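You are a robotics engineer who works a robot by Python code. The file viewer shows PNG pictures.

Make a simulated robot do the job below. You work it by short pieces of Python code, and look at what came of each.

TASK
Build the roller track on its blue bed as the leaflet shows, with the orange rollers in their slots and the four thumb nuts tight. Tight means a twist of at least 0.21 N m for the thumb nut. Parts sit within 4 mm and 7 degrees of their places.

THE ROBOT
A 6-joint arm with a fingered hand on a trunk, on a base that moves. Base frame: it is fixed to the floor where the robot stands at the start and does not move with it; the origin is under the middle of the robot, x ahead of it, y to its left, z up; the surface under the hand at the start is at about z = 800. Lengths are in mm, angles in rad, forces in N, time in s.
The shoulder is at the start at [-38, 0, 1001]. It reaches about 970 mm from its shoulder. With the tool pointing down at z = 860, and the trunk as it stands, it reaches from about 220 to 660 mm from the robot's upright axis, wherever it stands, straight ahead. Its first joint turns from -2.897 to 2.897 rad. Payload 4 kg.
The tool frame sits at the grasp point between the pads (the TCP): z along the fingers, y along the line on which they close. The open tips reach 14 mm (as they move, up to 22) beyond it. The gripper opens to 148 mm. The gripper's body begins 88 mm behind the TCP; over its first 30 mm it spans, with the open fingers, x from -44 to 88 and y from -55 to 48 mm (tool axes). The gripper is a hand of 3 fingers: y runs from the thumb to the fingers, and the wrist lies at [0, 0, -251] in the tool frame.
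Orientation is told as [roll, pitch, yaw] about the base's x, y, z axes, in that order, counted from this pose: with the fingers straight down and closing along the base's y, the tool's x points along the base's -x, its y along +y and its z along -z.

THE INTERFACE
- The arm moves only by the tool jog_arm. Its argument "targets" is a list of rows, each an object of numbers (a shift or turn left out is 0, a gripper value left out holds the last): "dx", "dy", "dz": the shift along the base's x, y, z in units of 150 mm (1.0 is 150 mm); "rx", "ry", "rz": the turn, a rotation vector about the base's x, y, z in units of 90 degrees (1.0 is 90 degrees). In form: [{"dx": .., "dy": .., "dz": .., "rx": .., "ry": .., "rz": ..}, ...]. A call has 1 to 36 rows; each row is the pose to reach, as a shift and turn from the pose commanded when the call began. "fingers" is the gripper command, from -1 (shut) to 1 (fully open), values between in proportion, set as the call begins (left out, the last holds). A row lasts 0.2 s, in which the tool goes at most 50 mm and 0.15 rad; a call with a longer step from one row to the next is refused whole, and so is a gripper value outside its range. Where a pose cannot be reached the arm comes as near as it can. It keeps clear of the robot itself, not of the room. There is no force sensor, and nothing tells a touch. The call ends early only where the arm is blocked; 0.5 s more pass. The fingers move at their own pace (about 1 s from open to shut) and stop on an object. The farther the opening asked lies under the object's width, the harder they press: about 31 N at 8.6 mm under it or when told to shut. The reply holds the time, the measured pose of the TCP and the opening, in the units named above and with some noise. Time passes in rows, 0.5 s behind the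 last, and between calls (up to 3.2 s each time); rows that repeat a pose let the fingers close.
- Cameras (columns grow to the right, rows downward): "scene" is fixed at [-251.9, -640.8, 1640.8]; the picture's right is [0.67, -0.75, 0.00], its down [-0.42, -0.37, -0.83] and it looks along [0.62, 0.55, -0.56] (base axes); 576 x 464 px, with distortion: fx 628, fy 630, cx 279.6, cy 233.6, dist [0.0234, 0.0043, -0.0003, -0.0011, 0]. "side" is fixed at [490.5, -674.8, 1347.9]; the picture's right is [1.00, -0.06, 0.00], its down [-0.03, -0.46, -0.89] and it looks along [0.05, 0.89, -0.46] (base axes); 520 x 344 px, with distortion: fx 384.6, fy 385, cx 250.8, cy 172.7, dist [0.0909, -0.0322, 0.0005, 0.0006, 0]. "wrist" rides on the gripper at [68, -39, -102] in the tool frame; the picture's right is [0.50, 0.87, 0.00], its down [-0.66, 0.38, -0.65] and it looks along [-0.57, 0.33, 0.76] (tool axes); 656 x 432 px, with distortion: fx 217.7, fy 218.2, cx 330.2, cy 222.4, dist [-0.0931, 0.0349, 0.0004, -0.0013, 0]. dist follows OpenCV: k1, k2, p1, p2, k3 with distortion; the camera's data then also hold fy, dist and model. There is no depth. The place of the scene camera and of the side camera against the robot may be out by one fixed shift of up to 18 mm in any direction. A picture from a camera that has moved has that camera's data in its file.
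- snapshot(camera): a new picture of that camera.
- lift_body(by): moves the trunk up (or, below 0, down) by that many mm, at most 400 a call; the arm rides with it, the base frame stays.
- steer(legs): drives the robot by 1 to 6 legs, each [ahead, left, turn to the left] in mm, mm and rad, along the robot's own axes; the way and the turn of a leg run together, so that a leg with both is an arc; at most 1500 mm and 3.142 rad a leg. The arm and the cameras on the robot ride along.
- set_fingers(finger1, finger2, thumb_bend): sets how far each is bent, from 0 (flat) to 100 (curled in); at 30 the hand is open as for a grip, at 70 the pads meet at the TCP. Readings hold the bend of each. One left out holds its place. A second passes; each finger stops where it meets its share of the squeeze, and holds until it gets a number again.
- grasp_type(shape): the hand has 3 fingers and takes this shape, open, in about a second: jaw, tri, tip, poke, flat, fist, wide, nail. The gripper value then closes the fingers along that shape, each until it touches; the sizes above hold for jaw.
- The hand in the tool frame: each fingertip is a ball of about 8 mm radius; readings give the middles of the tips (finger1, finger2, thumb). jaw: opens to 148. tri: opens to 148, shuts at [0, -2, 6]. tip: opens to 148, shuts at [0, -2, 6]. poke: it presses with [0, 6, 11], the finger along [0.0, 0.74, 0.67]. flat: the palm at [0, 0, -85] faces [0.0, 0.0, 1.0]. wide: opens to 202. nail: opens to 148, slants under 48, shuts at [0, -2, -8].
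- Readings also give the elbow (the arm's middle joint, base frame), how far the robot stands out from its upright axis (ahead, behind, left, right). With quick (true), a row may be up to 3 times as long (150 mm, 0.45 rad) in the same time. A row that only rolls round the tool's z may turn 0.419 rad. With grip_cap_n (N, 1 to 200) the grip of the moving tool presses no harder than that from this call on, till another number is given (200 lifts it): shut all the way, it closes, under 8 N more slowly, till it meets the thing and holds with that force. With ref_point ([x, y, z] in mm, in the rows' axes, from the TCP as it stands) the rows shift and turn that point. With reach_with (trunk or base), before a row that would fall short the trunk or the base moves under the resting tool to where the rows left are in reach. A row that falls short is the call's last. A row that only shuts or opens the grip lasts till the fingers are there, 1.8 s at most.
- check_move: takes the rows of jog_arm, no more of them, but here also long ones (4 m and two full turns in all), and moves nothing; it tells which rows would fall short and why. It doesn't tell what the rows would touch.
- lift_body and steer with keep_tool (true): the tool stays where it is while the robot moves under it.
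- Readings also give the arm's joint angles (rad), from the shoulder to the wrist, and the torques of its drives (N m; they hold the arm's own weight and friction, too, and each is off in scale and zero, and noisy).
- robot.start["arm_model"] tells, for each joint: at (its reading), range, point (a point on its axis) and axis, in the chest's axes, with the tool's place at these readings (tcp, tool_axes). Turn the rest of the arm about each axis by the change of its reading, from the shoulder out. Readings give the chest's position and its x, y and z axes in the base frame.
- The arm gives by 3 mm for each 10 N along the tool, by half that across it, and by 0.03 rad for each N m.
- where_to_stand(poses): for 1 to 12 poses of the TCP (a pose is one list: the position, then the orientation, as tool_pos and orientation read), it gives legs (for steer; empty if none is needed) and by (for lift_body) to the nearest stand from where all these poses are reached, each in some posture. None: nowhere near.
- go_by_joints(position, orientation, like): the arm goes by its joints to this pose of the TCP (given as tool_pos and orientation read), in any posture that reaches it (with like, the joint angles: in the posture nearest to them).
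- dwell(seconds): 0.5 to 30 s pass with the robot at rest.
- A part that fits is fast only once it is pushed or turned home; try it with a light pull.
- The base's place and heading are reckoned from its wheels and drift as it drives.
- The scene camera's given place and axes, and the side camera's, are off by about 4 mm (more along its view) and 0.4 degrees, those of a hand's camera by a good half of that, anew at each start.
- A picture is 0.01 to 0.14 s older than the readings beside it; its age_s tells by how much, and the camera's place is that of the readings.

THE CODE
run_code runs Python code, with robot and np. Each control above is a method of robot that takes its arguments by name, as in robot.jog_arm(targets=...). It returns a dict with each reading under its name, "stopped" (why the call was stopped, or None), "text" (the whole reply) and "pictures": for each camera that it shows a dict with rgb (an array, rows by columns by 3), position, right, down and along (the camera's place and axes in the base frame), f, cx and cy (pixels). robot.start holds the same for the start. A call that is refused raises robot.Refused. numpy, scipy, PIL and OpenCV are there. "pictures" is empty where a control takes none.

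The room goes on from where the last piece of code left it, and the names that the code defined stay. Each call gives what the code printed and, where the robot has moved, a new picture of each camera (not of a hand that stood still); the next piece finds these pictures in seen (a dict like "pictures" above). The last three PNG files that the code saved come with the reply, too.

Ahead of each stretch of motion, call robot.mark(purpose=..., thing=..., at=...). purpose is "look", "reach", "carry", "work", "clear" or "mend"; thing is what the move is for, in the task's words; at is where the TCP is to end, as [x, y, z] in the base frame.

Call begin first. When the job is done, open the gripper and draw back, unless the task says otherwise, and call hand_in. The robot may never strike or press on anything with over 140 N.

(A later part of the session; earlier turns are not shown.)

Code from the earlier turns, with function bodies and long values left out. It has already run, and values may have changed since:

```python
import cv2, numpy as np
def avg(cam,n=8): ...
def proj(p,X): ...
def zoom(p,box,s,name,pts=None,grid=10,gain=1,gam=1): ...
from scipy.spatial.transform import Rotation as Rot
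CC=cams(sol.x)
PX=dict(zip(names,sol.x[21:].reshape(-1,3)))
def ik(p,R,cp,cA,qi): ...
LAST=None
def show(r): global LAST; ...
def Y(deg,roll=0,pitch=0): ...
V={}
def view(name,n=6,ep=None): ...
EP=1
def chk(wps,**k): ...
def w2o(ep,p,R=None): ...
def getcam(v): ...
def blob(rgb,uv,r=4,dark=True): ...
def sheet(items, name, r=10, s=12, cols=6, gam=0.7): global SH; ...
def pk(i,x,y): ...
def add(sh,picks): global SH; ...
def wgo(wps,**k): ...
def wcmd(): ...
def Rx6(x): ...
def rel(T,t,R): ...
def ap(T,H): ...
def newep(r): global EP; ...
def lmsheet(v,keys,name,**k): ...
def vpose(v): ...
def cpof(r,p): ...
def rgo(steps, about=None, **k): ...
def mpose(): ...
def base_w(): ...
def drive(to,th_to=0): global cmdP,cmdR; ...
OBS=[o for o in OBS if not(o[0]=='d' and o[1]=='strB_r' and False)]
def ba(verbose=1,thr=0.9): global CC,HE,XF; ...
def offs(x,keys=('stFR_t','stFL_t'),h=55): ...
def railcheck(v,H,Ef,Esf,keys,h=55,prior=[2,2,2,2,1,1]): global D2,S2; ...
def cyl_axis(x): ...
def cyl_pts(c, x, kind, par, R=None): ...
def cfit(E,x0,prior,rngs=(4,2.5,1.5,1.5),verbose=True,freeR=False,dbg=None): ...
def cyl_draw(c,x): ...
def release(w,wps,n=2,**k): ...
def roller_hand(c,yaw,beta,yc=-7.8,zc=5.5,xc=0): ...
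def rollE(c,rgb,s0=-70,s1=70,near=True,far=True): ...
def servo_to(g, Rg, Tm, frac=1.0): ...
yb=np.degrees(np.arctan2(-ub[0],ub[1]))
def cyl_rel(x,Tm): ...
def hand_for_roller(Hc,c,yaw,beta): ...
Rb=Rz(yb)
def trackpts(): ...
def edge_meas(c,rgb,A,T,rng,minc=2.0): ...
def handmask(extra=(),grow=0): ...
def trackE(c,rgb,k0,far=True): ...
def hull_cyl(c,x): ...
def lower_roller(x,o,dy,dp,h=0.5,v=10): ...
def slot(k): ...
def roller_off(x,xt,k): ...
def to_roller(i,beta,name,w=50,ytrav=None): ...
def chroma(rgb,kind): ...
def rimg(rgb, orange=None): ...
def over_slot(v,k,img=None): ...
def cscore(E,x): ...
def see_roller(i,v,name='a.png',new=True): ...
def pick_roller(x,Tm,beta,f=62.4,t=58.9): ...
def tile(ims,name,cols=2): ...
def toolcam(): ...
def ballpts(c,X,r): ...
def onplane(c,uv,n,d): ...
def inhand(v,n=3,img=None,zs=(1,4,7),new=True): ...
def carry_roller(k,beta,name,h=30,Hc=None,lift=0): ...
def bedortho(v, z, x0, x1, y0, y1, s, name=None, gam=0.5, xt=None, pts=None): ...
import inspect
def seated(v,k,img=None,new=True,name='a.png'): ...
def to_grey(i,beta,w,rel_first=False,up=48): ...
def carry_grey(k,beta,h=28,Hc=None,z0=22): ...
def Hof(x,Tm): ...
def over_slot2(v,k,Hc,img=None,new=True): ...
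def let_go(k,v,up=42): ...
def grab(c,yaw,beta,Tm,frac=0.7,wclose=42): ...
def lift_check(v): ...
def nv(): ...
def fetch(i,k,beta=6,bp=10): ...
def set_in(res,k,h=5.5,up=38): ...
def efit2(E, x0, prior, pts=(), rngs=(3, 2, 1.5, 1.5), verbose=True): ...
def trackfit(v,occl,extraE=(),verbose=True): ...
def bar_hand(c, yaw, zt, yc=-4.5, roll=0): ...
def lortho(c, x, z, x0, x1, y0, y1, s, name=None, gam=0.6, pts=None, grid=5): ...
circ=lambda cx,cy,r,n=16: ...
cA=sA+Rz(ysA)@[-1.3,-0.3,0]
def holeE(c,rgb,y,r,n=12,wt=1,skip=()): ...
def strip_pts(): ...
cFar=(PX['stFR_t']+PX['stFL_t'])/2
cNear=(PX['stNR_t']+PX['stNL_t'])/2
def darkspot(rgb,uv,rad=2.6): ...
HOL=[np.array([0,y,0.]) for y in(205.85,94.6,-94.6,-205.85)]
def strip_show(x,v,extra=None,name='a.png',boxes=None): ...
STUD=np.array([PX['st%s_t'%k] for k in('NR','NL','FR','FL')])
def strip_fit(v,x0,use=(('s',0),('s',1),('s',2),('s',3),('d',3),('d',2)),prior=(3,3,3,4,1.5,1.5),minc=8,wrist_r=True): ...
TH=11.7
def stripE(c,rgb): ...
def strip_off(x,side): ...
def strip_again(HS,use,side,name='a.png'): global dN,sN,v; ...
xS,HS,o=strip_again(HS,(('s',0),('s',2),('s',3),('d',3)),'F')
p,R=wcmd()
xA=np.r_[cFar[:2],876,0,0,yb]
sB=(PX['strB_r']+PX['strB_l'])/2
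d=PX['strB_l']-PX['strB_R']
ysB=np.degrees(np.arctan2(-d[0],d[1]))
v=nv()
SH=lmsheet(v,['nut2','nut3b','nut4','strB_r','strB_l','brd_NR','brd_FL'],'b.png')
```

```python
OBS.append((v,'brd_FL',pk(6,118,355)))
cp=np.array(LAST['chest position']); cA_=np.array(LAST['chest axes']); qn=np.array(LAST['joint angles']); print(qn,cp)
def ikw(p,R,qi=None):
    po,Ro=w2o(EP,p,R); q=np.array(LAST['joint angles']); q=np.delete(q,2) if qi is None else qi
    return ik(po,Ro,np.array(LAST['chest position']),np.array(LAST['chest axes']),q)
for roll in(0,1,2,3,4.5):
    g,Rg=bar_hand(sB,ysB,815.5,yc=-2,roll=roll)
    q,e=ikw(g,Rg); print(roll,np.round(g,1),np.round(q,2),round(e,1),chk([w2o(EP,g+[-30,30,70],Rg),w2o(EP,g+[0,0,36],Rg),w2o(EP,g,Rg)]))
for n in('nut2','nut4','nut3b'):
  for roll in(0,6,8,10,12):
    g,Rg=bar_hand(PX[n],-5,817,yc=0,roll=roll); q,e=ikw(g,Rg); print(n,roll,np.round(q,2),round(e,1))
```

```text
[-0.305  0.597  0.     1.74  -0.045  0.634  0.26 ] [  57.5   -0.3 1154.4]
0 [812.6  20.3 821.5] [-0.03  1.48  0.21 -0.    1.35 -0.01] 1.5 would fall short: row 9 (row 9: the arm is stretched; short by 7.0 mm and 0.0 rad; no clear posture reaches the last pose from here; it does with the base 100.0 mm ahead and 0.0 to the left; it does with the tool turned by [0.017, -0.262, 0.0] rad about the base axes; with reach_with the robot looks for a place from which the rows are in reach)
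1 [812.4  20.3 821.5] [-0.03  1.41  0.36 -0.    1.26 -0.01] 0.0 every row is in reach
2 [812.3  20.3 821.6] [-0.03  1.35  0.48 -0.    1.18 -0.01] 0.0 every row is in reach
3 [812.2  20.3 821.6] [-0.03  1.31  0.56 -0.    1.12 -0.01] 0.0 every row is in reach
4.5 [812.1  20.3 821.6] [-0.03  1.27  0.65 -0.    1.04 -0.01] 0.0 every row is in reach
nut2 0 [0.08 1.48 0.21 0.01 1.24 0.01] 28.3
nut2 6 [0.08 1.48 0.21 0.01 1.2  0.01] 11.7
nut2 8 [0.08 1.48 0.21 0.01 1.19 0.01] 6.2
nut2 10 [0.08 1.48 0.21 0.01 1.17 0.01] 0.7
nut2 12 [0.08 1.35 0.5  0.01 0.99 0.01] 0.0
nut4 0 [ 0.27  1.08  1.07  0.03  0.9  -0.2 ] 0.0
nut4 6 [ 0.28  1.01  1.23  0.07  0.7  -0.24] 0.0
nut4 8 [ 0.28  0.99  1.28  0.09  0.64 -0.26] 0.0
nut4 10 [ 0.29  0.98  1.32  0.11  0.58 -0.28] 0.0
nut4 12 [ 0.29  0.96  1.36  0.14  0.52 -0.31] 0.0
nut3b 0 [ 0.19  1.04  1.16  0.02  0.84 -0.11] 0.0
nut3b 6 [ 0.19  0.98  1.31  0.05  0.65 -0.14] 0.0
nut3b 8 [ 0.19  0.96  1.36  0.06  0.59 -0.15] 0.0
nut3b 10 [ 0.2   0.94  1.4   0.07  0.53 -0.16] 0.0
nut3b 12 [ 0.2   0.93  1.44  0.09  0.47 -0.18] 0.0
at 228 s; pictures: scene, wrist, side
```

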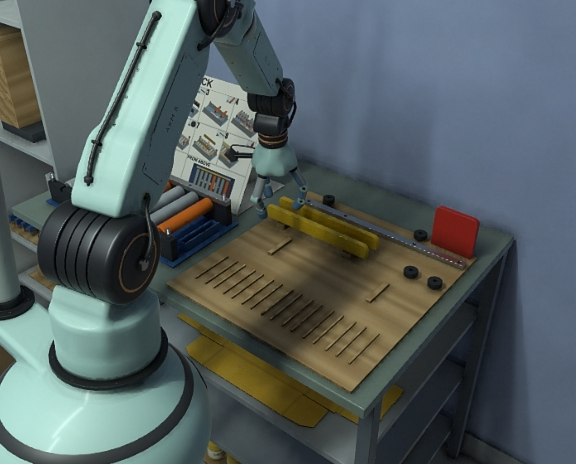

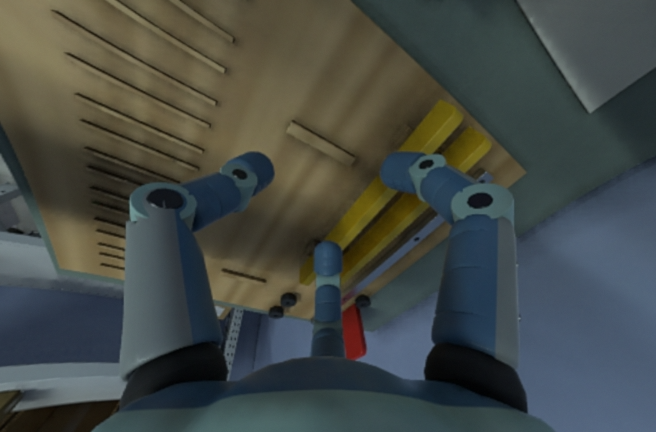

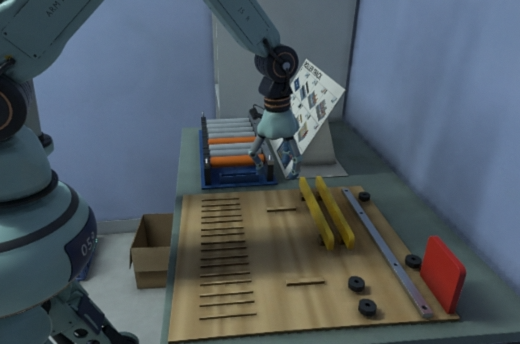

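```python
g,Rg=bar_hand(sB,ysB,815.0,yc=-4,roll=2); hv=g+[0,0,34]
wps=[([790,35,905],Rg),(hv+[0,0,12],Rg),(hv,Rg)]
print(chk([w2o(EP,*q) for q in wps]))
r=wgo(wps,fingers=48,v=40,blend=20)
v=nv(); view(v,5); print(v,vpose(v)[0],wcmd()[0])
c=getcam(v); x0=np.r_[sB,0,0,ysB]
ims=[lortho(c,x0,0,-16,16,y-20,y+20,10,pts=circ(0,y,4.3)+[(s,y+t) for s in(-9,9) for t in(-15,0,15)]) for y in(94.6,30,-94.6,-205.85)]
tile(ims,'a.png',cols=4)
xB=efit2(stripE(c,V[v]['rgb']),x0,(3,3,.5,.01,.05,.5))
```

```text
every row is in reach
t 231.0 stopped: None | pos [811.4, 27.9, 855.8] ori [0.036, 0.001, -1.519] w 47.8 
  tips [[27.3, 15.7, 4.5], [-27.9, 15.5, 5.7], [-0.2, -31.9, 5.6]] bend [58.0, 57.0, 57.0] 
  q [-0.031, 1.306, 0.0, 0.482, 0.0, 1.22, -0.014] tq [-0.4, -24.28, -1.22, -6.51, -0.12, -0.17, 0.16] 
  base [102.0, 6.7, 0.012] chest [57.6, -0.1, 1154.4] [0.995, 0.0061, -0.0992] travel [-300.0, 17.0] out [755.0, 260.0, 334.0, 260.0]
  err [ 0.7 -1.1  0.7] [ 0.06 -0.06 -0.02] rows 10
w78 [815.754  20.313 855.979] [814.341  20.425 855.136]
pose [812.26  20.89 818.93  -0.     0.01   3.04] sd [0.08 0.08 0.28 0.01 0.05 0.03]
 edges [(27, -0.1), (30, 0.0), (30, 0.0), (15, -0.7), (2, 0.5), (2, 0.1), (2, 0.2), (2, -0.1), (2, -0.0), (2, 0.1), (2, -0.0), (2, -0.0), (2, 0.2), (2, 0.1), (2, 0.3)]
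at 231 s; pictures: scene, wrist, side, a.png
```

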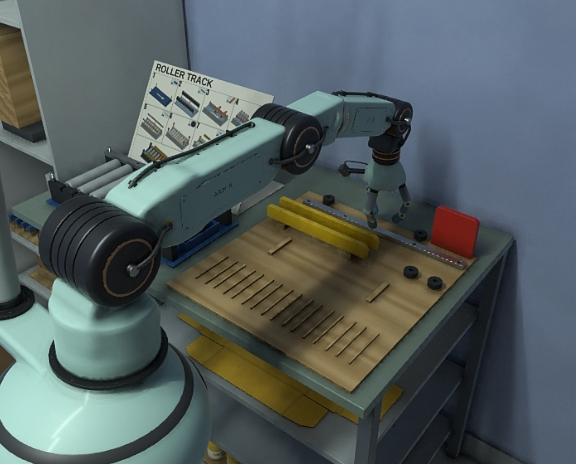

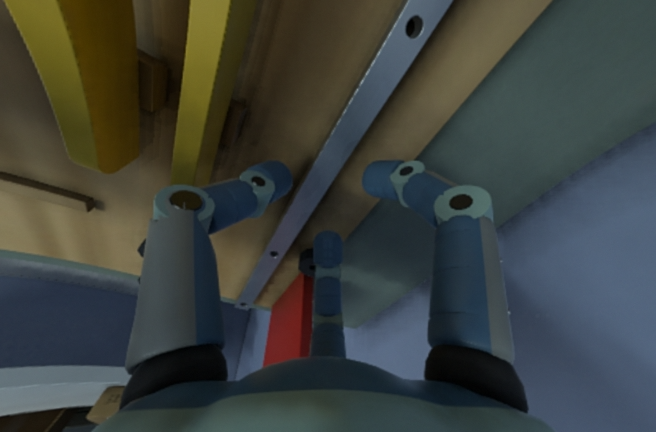

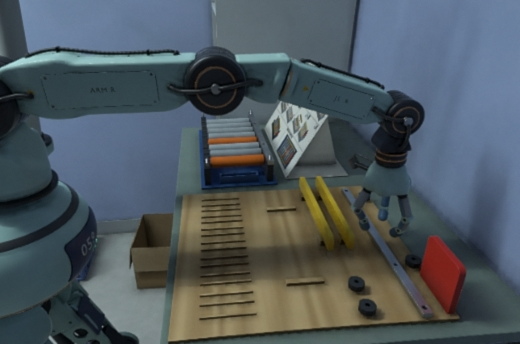

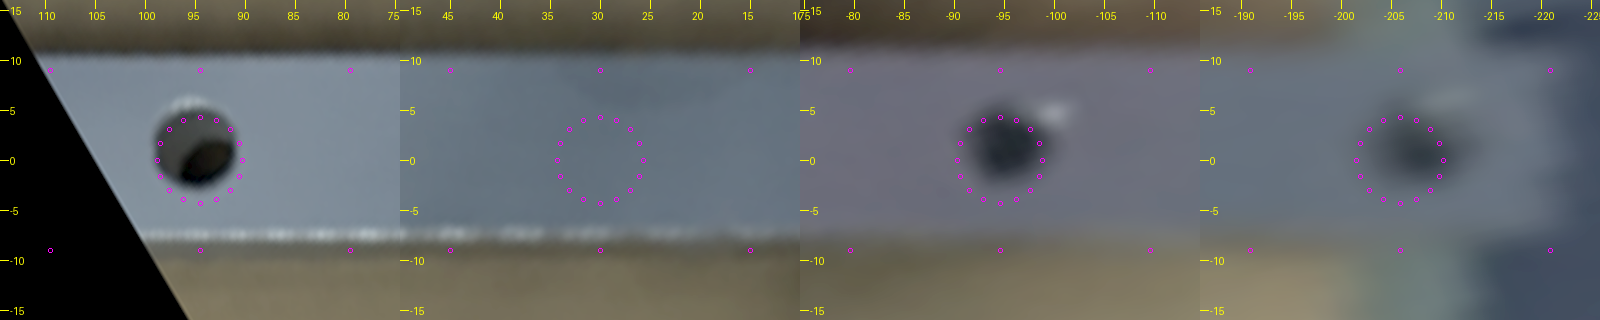

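```python
Tm=vpose(v); cB=np.array([812.1,20.8,819.2])
g,Rg=bar_hand(cB,2.9,814.8,yc=-4,roll=2)
g2,R2=servo_to(g,Rg,Tm,0.7); print(g,g2,chk([w2o(EP,g2,R2)]))
robot.mark(purpose='reach',thing='second metal strip',at=list(g))
r=wgo([(g2+[0,0,12],R2),(g2,R2)],v=14,blend=4)
print(mpose()[0])
r=robot.set_fingers(finger1=61.5,finger2=61.5,thumb_bend=72); show(r)
v=nv(); view(v,4); sN=avg('scene',6); dN=avg('side',6)
t_,R_=ap(vpose(v),(np.array([0,4.5,1.5]),Y(-90).T@np.eye(3)))
x0=np.r_[t_,2,0,2.9]; print(x0)
xS,Tm,HS=strip_fit(v,x0,use=(('s',1),('s',2),('s',3),('d',3),('d',2)),prior=(3,3,2,4,1,1),minc=6)
strip_show(xS,v)
```

```text
[815.883  20.992 820.936] [814.894  21.07  820.346] every row is in reach
t 232.0 stopped: None | pos [811.3, 29.0, 823.6] ori [0.032, 0.001, -1.518] w 48.4 
  tips [[27.3, 15.7, 4.5], [-27.9, 15.5, 5.7], [-0.2, -31.9, 5.6]] bend [58.0, 57.0, 57.0] 
  q [-0.033, 1.393, 0.0, 0.391, 0.0, 1.225, -0.014] tq [-0.15, -21.11, -1.17, -5.91, -0.2, -0.49, 0.16] 
  base [102.0, 6.8, 0.012] chest [57.3, -0.1, 1154.4] [0.9951, 0.0062, -0.0989] travel [-300.0, 17.0] out [756.0, 260.0, 334.0, 260.0]
  err [ 0.  -0.7  3.3] [0.09 0.16 0.07] rows 4
[816.291  20.912 824.476]
t 233.3 stopped: None | pos [810.3, 29.1, 825.6] ori [0.029, 0.003, -1.518] w 24.0 
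  tips [[21.4, 10.8, 6.1], [-20.6, 10.7, 6.1], [-0.1, -22.5, 9.5]] bend [62.0, 62.0, 65.0] 
  q [-0.033, 1.393, 0.0, 0.386, -0.002, 1.237, -0.014] tq [-0.44, -18.81, -1.28, -5.03, -0.11, -0.86, 0.15] 
  base [102.0, 6.8, 0.012] chest [56.2, 0.3, 1155.4] [0.9951, 0.0061, -0.0982] travel [-300.0, 17.0] out [755.0, 260.0, 334.0, 260.0]
[818.599  21.334 825.379   2.      0.      2.9  ]
s 1 60; s 2 8; s 3 7; d 3 7; d 2 7; pose [820.66  23.23 818.34 -19.19  -2.22   2.52] sd [0.22 0.17 0.4  0.76 0.1  0.05]
 edges [(18, -0.3), (8, 0.2), (2, 1.0), (8, -0.1), (2, -0.4), (2, -0.4), (1, 0.3), (1, 1.0), 0, (2, -0.6), 0, (1, 1.6), (1, 0.5), (2, 0.5), (1, -0.4)]
 pts [[2.4, -1.1], [-1.7, 1.3], [-0.6, 2.1], [1.4, -1.6], [0.3, -1.0]]
in hand [1.8 6.5 8.6] [-17.59  -2.24  -0.02]
at 233 s; pictures: scene, wrist, side, t.png, a.png
```

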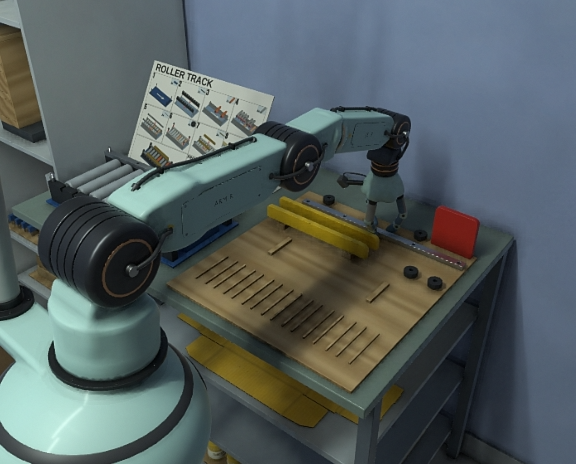

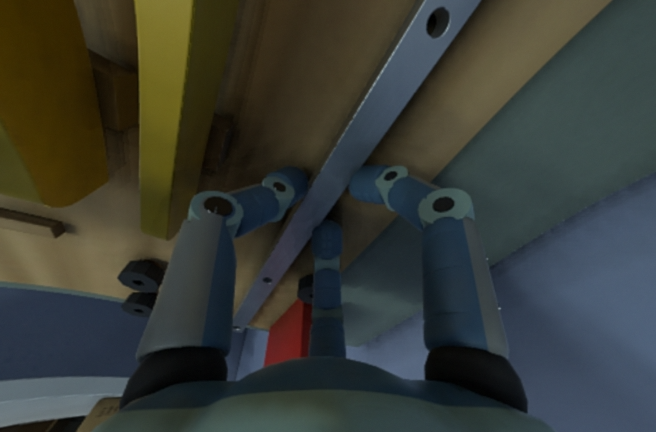

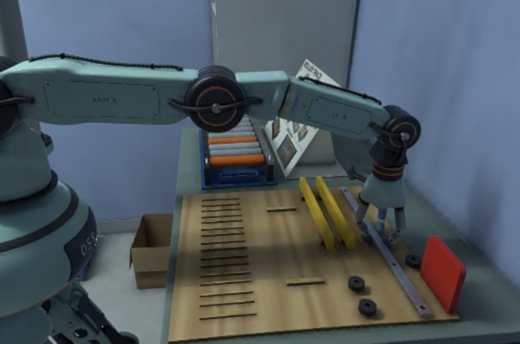

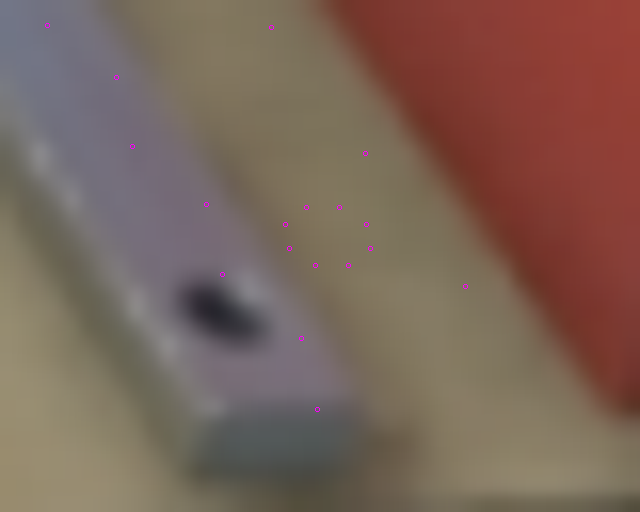

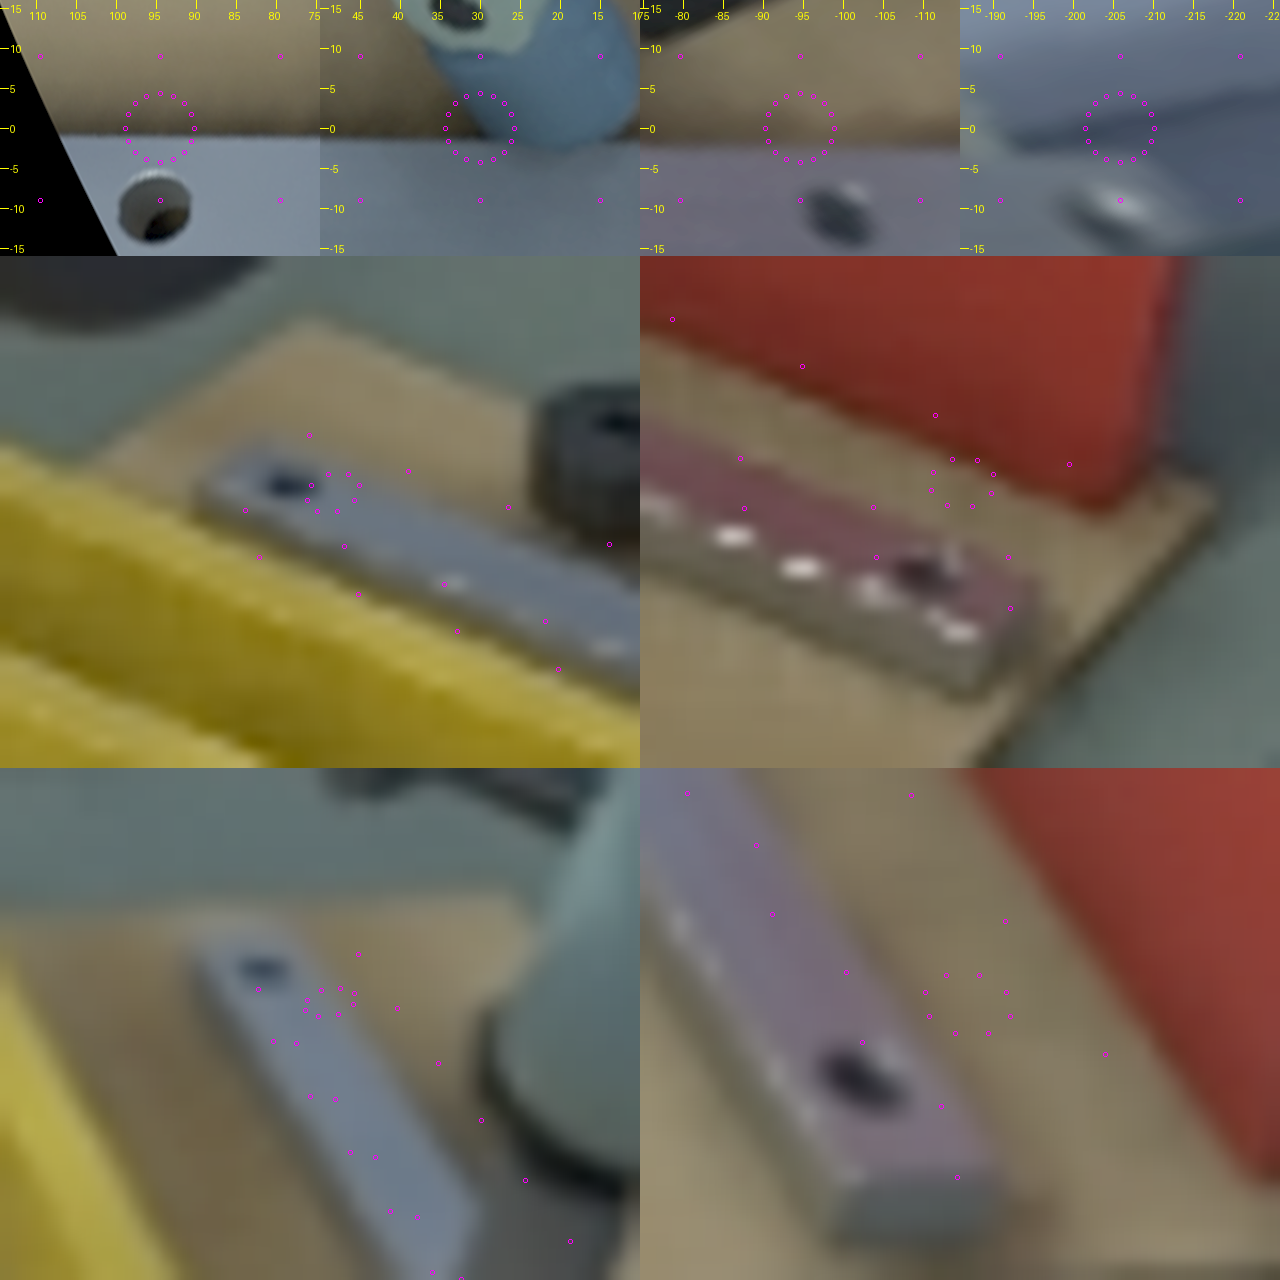

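```python
r=rgo([([0,0,3.5],[0,0,0])],v=3)
print(mpose()[0])
r=robot.set_fingers(thumb_bend=72); show(r); print(mpose()[0])
v=nv(); view(v,4)
zoom(V[v],(200,0,520,340),3,'a.png',gam=.7,grid=0)
```

```text
t 234.0 stopped: None | pos [810.5, 29.2, 825.9] ori [0.029, 0.003, -1.518] w 25.1 
  tips [[20.8, 12.4, 6.3], [-22.2, 12.7, 6.6], [-0.1, -22.5, 9.5]] bend [61.0, 61.0, 66.0] 
  q [-0.033, 1.389, 0.0, 0.391, -0.002, 1.234, -0.012] tq [-0.99, -21.91, -1.3, -6.19, 0.05, -0.75, 0.13] 
  base [102.0, 6.7, 0.012] chest [56.5, 0.3, 1155.3] [0.9951, 0.0061, -0.0987] travel [-300.0, 17.0] out [755.0, 260.0, 334.0, 260.0]
  err [-0.8 -0.5  2.1] [0.2  0.34 0.07] rows 3
[814.151  21.181 827.062]
t 235.1 stopped: None | pos [810.3, 30.3, 826.7] ori [0.037, 0.003, -1.518] w 20.4 
  tips [[20.7, 13.1, 7.7], [-22.2, 12.7, 6.6], [-0.1, -14.0, 8.9]] bend [61.0, 61.0, 69.0] 
  q [-0.031, 1.382, 0.0, 0.403, 0.0, 1.218, -0.014] tq [-0.25, -20.89, -1.3, -5.27, -0.1, 0.4, 0.11] 
  base [102.1, 6.8, 0.012] chest [57.2, 0.9, 1155.1] [0.9951, 0.0061, -0.099] travel [-300.0, 17.0] out [756.0, 260.0, 334.0, 260.0]
[815.909  20.813 826.423]
at 235 s; pictures: scene, wrist, side, a.png
```

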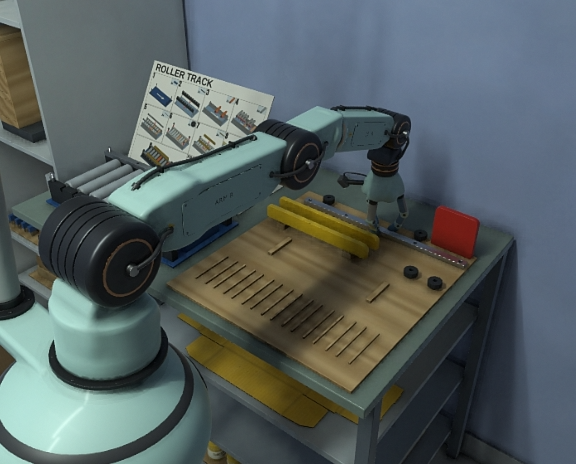

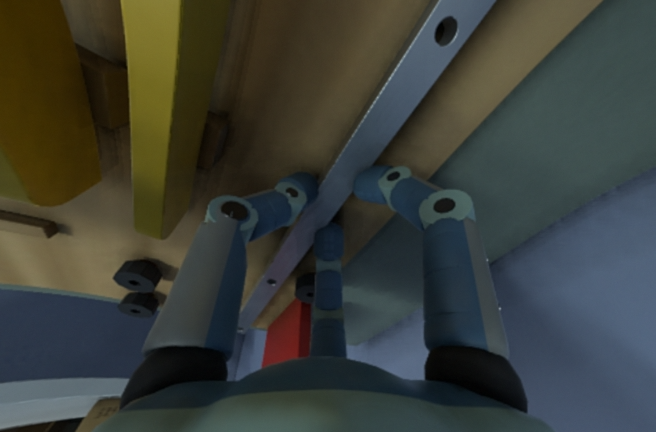

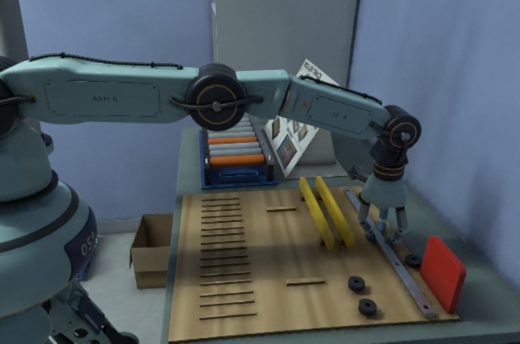

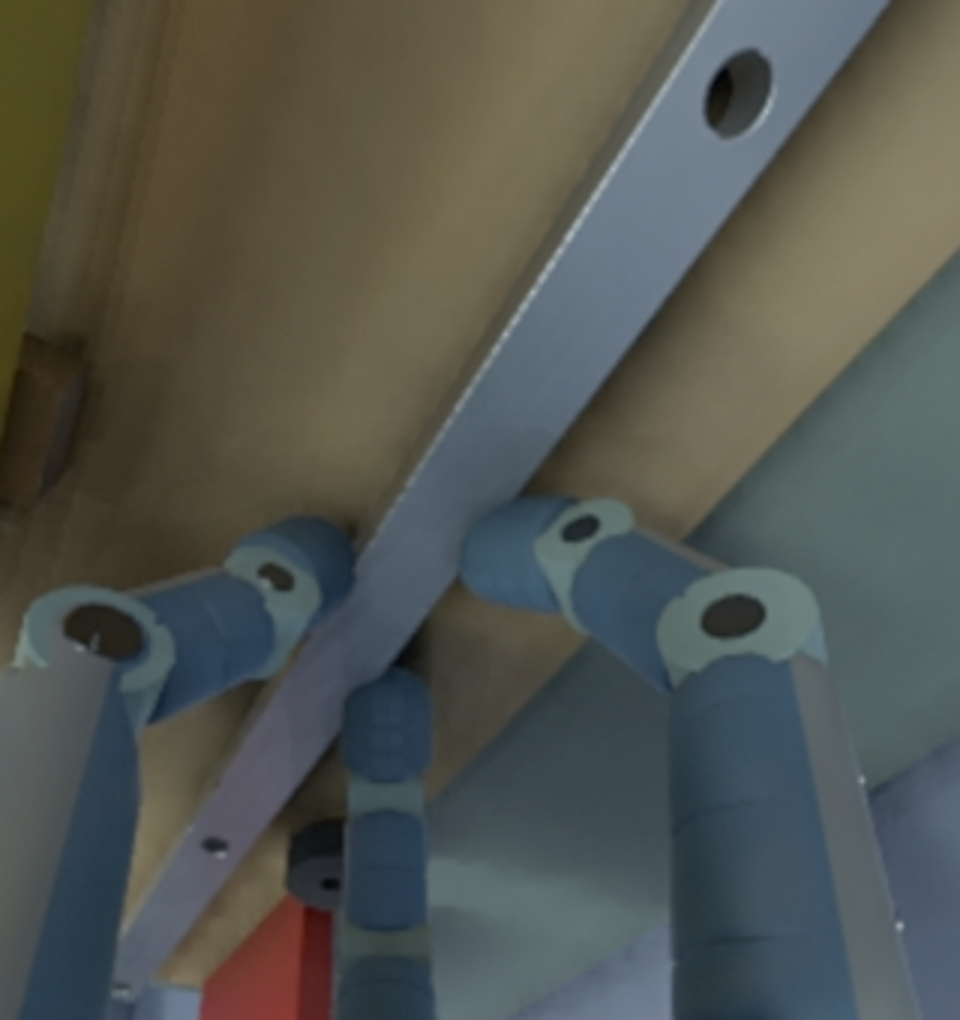

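```python
sN=avg('scene',6); dN=avg('side',6)
x0=np.r_[815,20.8,820,5,0,2.9]
xS,Tm,HS=strip_fit(v,x0,use=(('s',0),('s',1),('s',3),('d',3),('d',0)),prior=(3,3,2,6,1,1),minc=20)
strip_show(xS,v)
print([np.round(Rx6(xS).T@(Tm[0]+Tm[1]@t-xS[:3]),1) for t in np.array(r['fingertips'])])
```

```text
s 0 36; s 1 35; s 3 47; d 3 21; d 0 25; pose [815.57  21.15 818.98  -2.17   0.05   2.78] sd [0.11 0.07 0.21 0.37 0.06 0.03]
 edges [(27, -0.2), (30, -0.1), (28, 0.2), (21, -0.7), (2, 0.3), (2, 0.1), (2, 0.1), (2, -0.4), (2, -0.1), (2, 0.1), (2, -0.1), (2, -0.2), (2, 0.0), (2, -0.6), (2, -0.0)]
 pts [[0.1, -0.3], [0.2, -0.2], [0.7, -0.4], [1.0, -0.1], [0.1, -0.2]]
in hand [ 0.4 -0.6  7.4] [-0.15  0.02  0.13]
[array([13.6, 20.4, -0.3]), array([ 13.3, -22.5,   0.8]), array([-13.4,  -0.5,  -1.4])]
at 235 s; pictures: t.png, a.png
```

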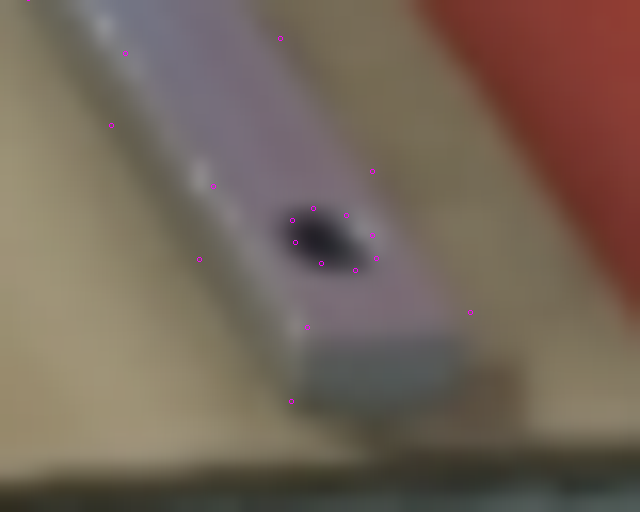

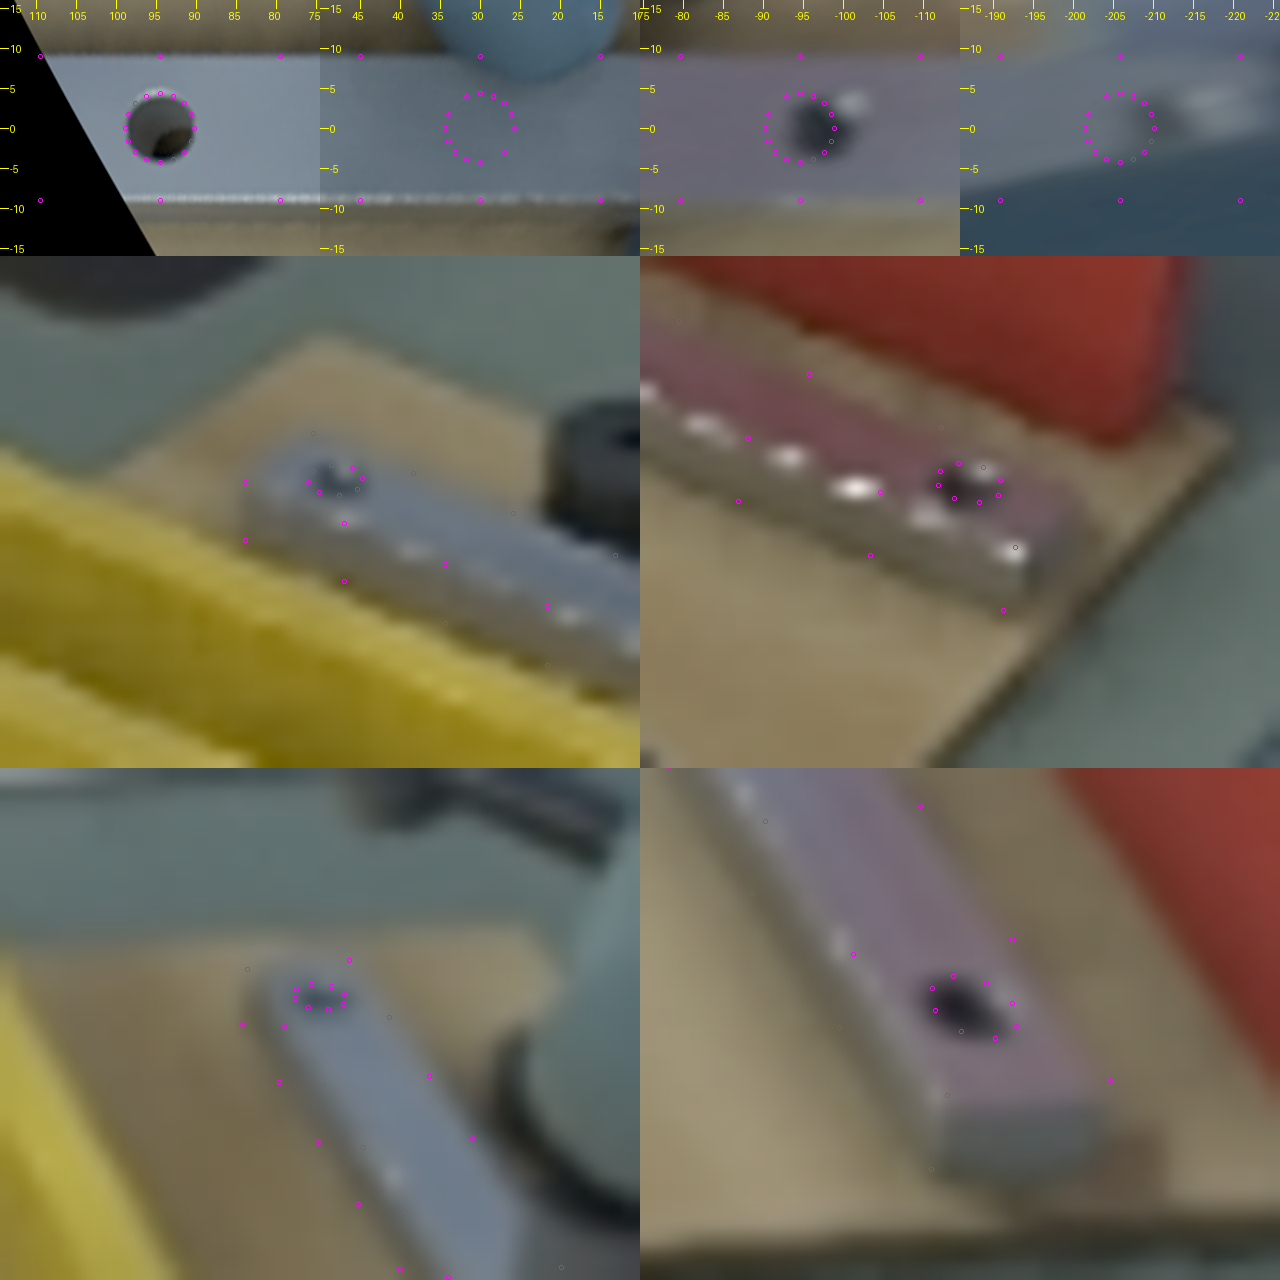

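```python
robot.mark(purpose='carry',thing='second metal strip',at=[cNear[0]+1,cNear[1],886])
r=rgo([([0,0,16],[0,0,0])],v=8)
def inhand_strip(HS,n=2):
    v=nv(); view(v,n); c=getcam(v); Tm=vpose(v); t_,R_=ap(Tm,HS); x0=np.r_[t_,Rot.from_matrix(R_).as_euler('yxz',degrees=True)]
    x=efit2(stripE(c,V[v]['rgb'])+holeE(c,V[v]['rgb'],-94.6,4.0,wt=.3),x0,(3,3,3,5,1.5,1.5),rngs=(5,3,2,1.5),verbose=False)
    H=rel(Tm,x[:3],Rx6(x)); print(v,'strip',np.round(x,1),'in hand',np.round(H[0],1),np.round(np.degrees(Rot.from_matrix(H[1]@Y(-90)).as_rotvec()),2)); return v,x,H
v,xS,H1=inhand_strip(HS)
sN=avg('scene',4); dN=avg('side',4)
strip_show(xS,v)
v,xS,H2=inhand_strip(H1)
```

```text
t 236.3 stopped: None | pos [812.7, 29.3, 840.4] ori [0.035, 0.002, -1.518] w 20.5 
  tips [[21.4, 9.8, 6.4], [-21.5, 10.3, 6.1], [0.1, -18.4, 10.5]] bend [61.0, 62.0, 69.0] 
  q [-0.035, 1.353, 0.0, 0.428, -0.002, 1.227, -0.012] tq [-0.46, -25.06, -1.19, -7.67, -0.15, -0.06, 0.16] 
  base [102.0, 6.8, 0.012] chest [57.5, 0.9, 1155.0] [0.995, 0.0061, -0.0995] travel [-300.0, 17.0] out [757.0, 260.0, 334.0, 260.0]
  err [ 1.4 -0.4  0.6] [ 0.16 -0.01  0.07] rows 4
w81 strip [812.4  23.4 832.5 -15.4  -1.1   2.5] in hand [ 0.6 -4.2  7.3] [-13.47  -1.24   0.16]
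w82 strip [812.4  23.4 832.5 -15.5  -1.1   2.6] in hand [ 0.6 -4.2  7.2] [-13.53  -1.22   0.15]
at 236 s; pictures: scene, wrist, side, t.png, a.png
```

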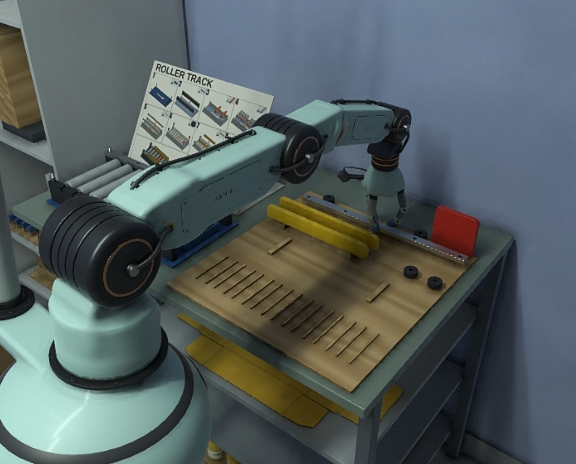

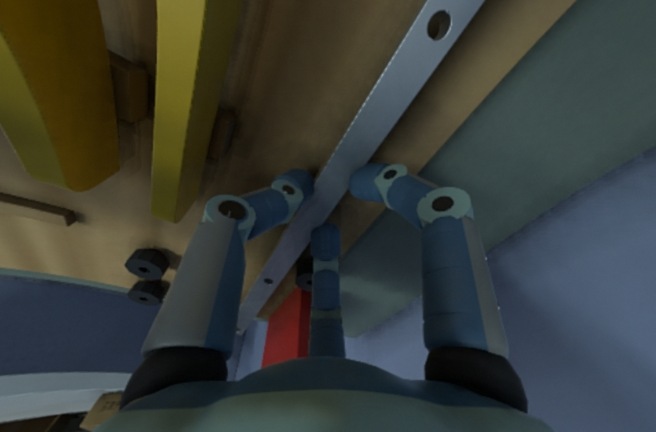

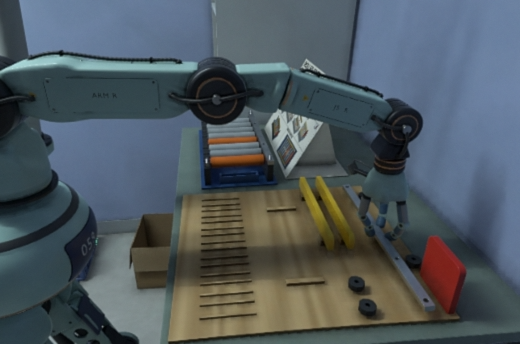

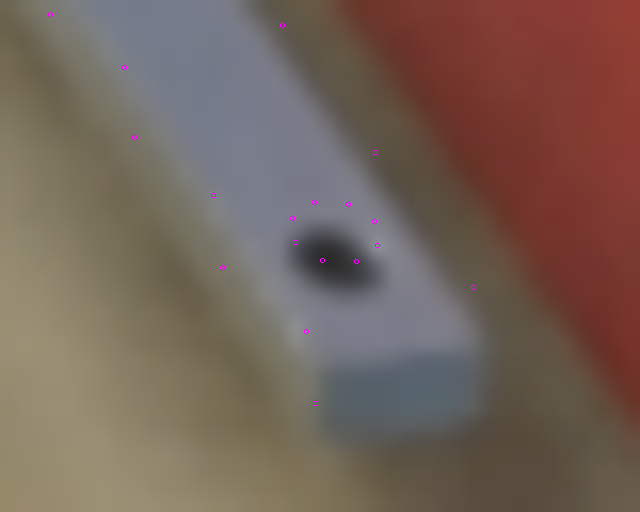

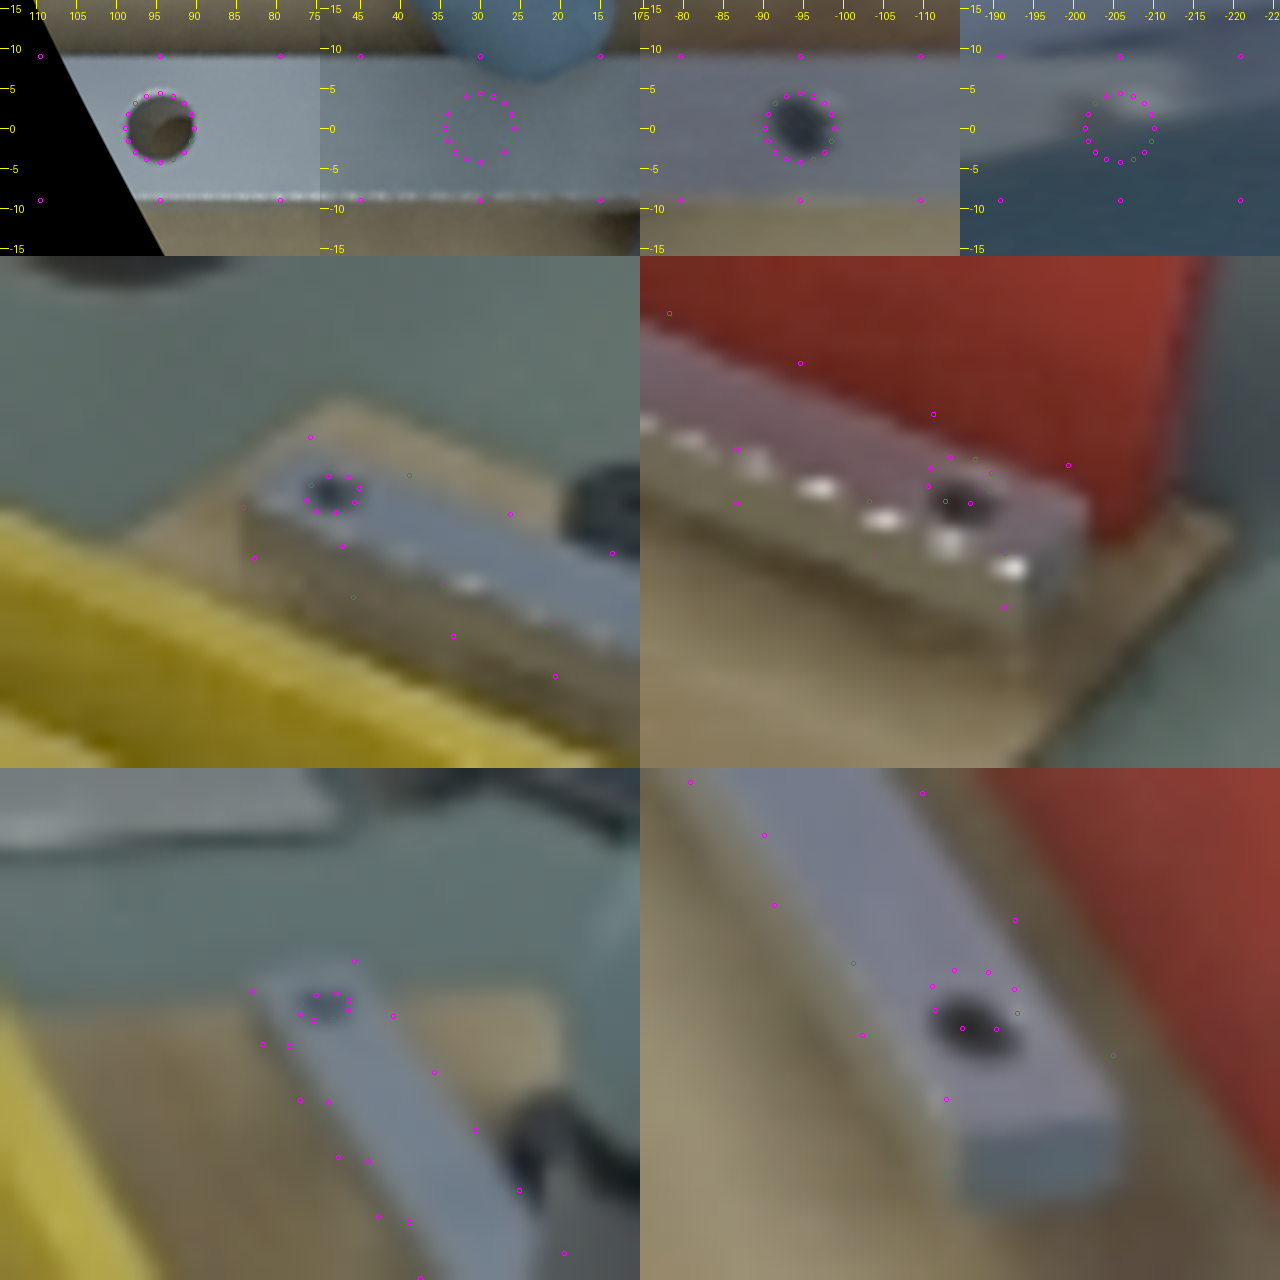

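```python
def stripE(c,rgb):
    E=[(c,rgb,[9,40,0],[9,115,0]),(c,rgb,[9,-190,0],[9,-45,0])]+holeE(c,rgb,94.6,4.2,skip=(0,))
    if BOT: E+=[(c,rgb,[-9.1,15,-TH],[-9.1,100,-TH]),(c,rgb,[-9.1,-150,-TH],[-9.1,-50,-TH])]
    return E+XE()
BOT=False
XE=lambda:[(CC['d'],dN['rgb'],[-6,-218.5,0],[6,-218.5,0],3),(CC['d'],dN['rgb'],[-6,-218.5,-TH],[6,-218.5,-TH],3)]
sN=avg('scene',8); dN=avg('side',8)
xS,Tm,HS=strip_fit(v,np.r_[812.6,22.5,832.5,-5,-.3,2.7],use=(('s',0),('s',1),('s',3),('d',3),('d',0)),prior=(3,3,2,2.5,1,1),minc=15)
strip_show(xS,v)
print([np.round(Rx6(xS).T@(Tm[0]+Tm[1]@t-xS[:3]),1) for t in np.array(r['fingertips'])])
```

```text
s 0 53; s 1 66; s 3 42; d 3 14; d 0 18; pose [813.45  23.59 830.32 -11.59  -0.33   2.92] sd [0.1  0.09 0.23 1.23 0.05 0.03]
 edges [(26, -0.0), (30, -0.0), (2, 0.0), (2, -0.3), (2, -0.1), (2, -0.7), (2, -0.6), (2, -0.4), (2, -0.3), (2, -0.3), (2, -0.0), (2, -0.4), (2, -0.3), (2, -0.3), (2, -0.0)]
 pts [[-0.1, -0.2], [-0.1, -0.1], [0.1, -0.2], [-0.0, -0.1]]
in hand [ 0.7 -3.2  9.5] [-9.66 -0.41 -0.07]
[array([13.4, 20.6,  1. ]), array([ 13.8, -22.3,   0.9]), array([-15.2,  -0.6,   1.5])]
at 236 s; pictures: t.png, a.png
```

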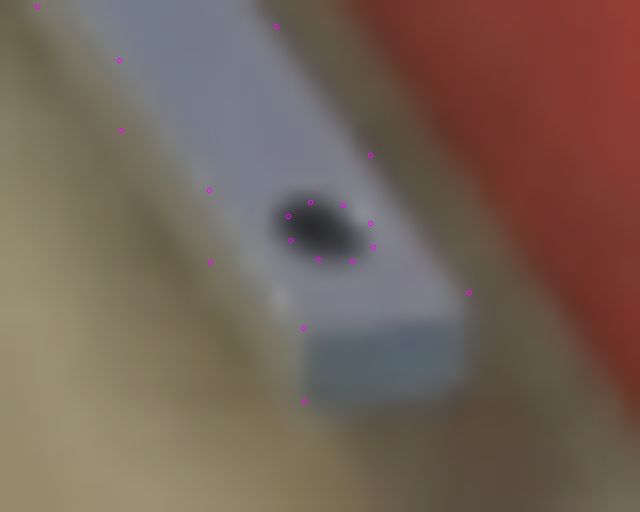

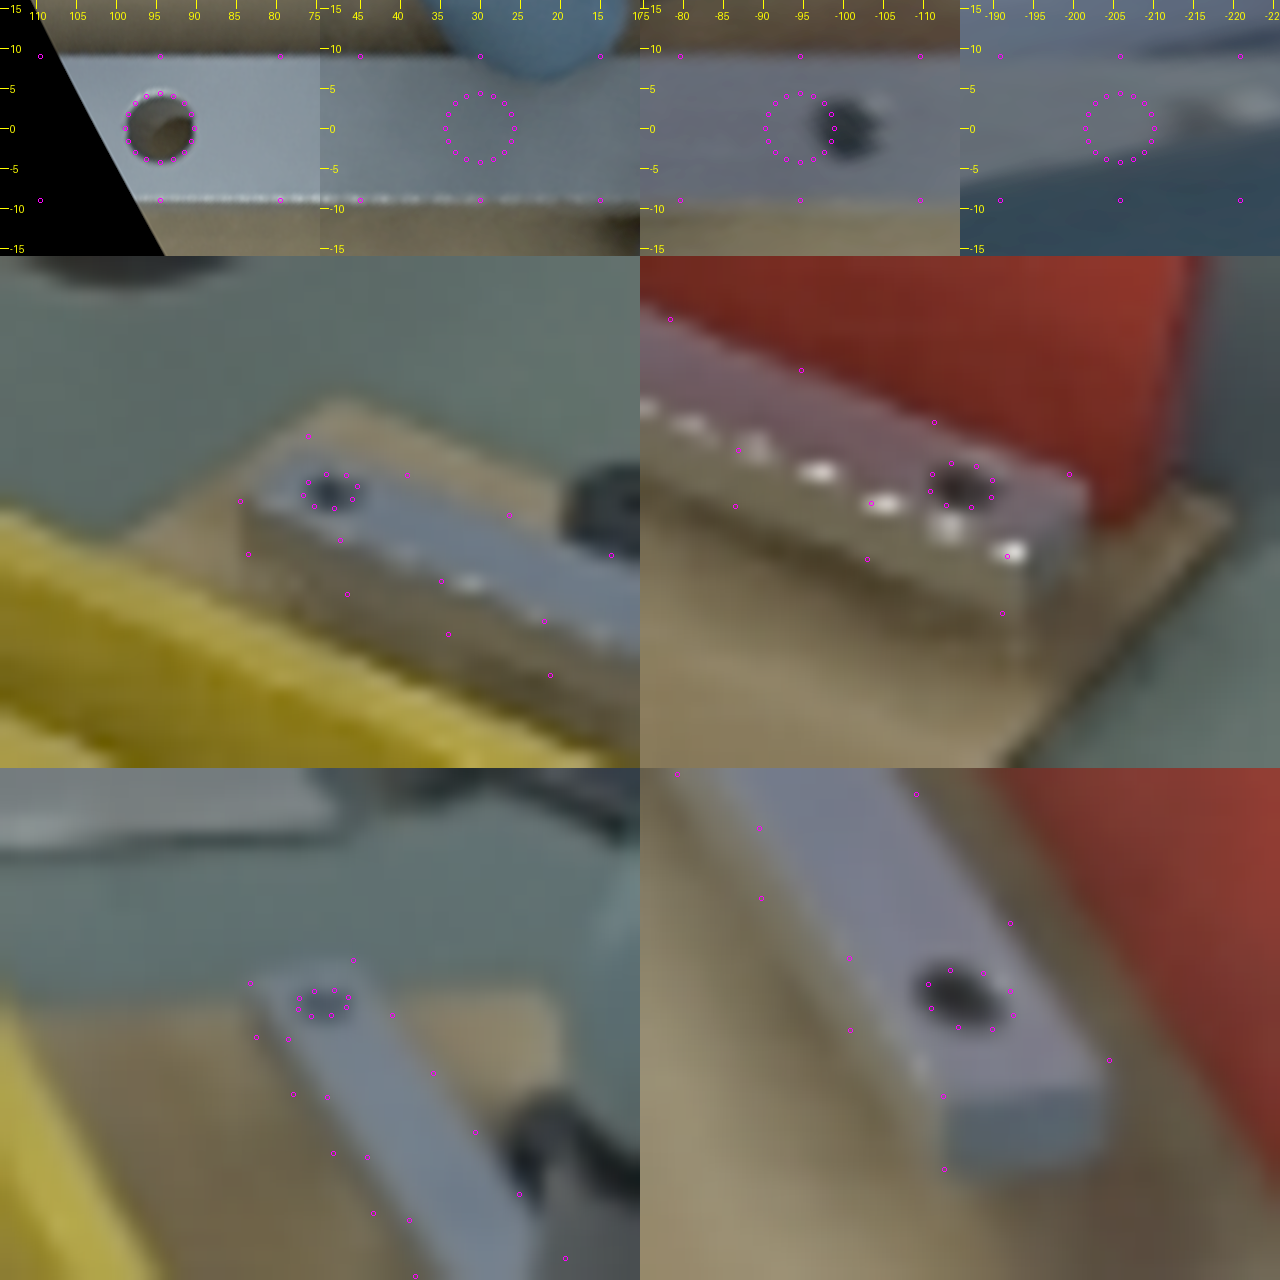

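```python
def rimE(c,rgb,x0,y=94.6,r=4.2,span=40):
    cl=Rx6(x0).T@(c['position']-x0[:3]); a=np.arctan2(y-cl[1],0-cl[0]); E=[]
    for t in np.radians(np.linspace(-span,span,7)):
        a0,a1=a+t-.12,a+t+.12
        E.append((c,rgb,[r*np.cos(a0),y+r*np.sin(a0),-TH],[r*np.cos(a1),y+r*np.sin(a1),-TH],1.5))
    return E
def wfit(v,x0,prior=(3,3,3,3,1.5,1.5),verbose=False):
    c=getcam(v); rgb=V[v]['rgb']; x=np.array(x0,float)
    E=[(c,rgb,[9,40,0],[9,115,0]),(c,rgb,[9,-190,0],[9,-45,0])]+holeE(c,rgb,94.6,4.2,skip=(0,))
    for it in range(2):
        uv,con=darkspot(rgb,proj(c,Rx6(x)@HOL[2]+x[:3]),rad=4.5)
        pts=[(c,HOL[2],uv)]
        x=efit2(E,x,np.r_[prior[:3],.01,prior[4:]],pts=pts,rngs=(4,2.5,1.5),verbose=False)
    x=efit2(E+rimE(c,rgb,x),x,prior,pts=pts,rngs=(2,1.5,1.2),verbose=verbose)
    Tm=vpose(v); H=rel(Tm,x[:3],Rx6(x)); print(v,'strip',np.round(x,2),'in hand',np.round(H[0],1),np.round(np.degrees(Rot.from_matrix(H[1]@Y(-90)).as_rotvec()),2))
    pp=circ(0,94.6,4.2); cl=Rx6(x).T@(c['position']-x[:3]); k=cl[2]/(cl[2]+TH); pb=[(cl[0]+(a-cl[0])*k,cl[1]+(b-cl[1])*k) for a,b in pp]
    im=lortho(c,x,0,-12,12,80,110,16,pts=pp+pb)
    return x,H,im
x1,_,i1=wfit('w78',np.r_[812.2,20.8,819.2,0,0,2.9])
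x2,_,i2=wfit('w69',np.r_[cA,0,0,1.9])
x3,HS,i3=wfit(v,np.r_[812.4,23.4,832.5,-8,-1.1,2.6])
x4,_,i4=wfit('w73',np.r_[583.9,525.2,903.1,0.3,0,4.4])
tile([i1,i2,i3,i4],'a.png')
```

```text
w78 strip [811.94  20.84 819.76   0.29  -0.36   2.88] in hand [ 0.7 -5.  36.1] [ 2.31 -0.42  0.07]
w69 strip [618.58  39.09 827.77   1.04  -0.35   1.74] in hand [-0.9 -5.5 35.1] [ 0.95 -0.51  0.46]
w82 strip [812.32  22.78 833.43  -6.79  -0.41   2.87] in hand [-0.  -4.3  6.3] [-4.86 -0.49 -0.01]
w73 strip [583.95 525.29 902.95   0.34  -0.02   4.36] in hand [ 1.9  5.7 -0.3] [ 4.44 -1.1   0.07]
at 236 s; pictures: a.png
```

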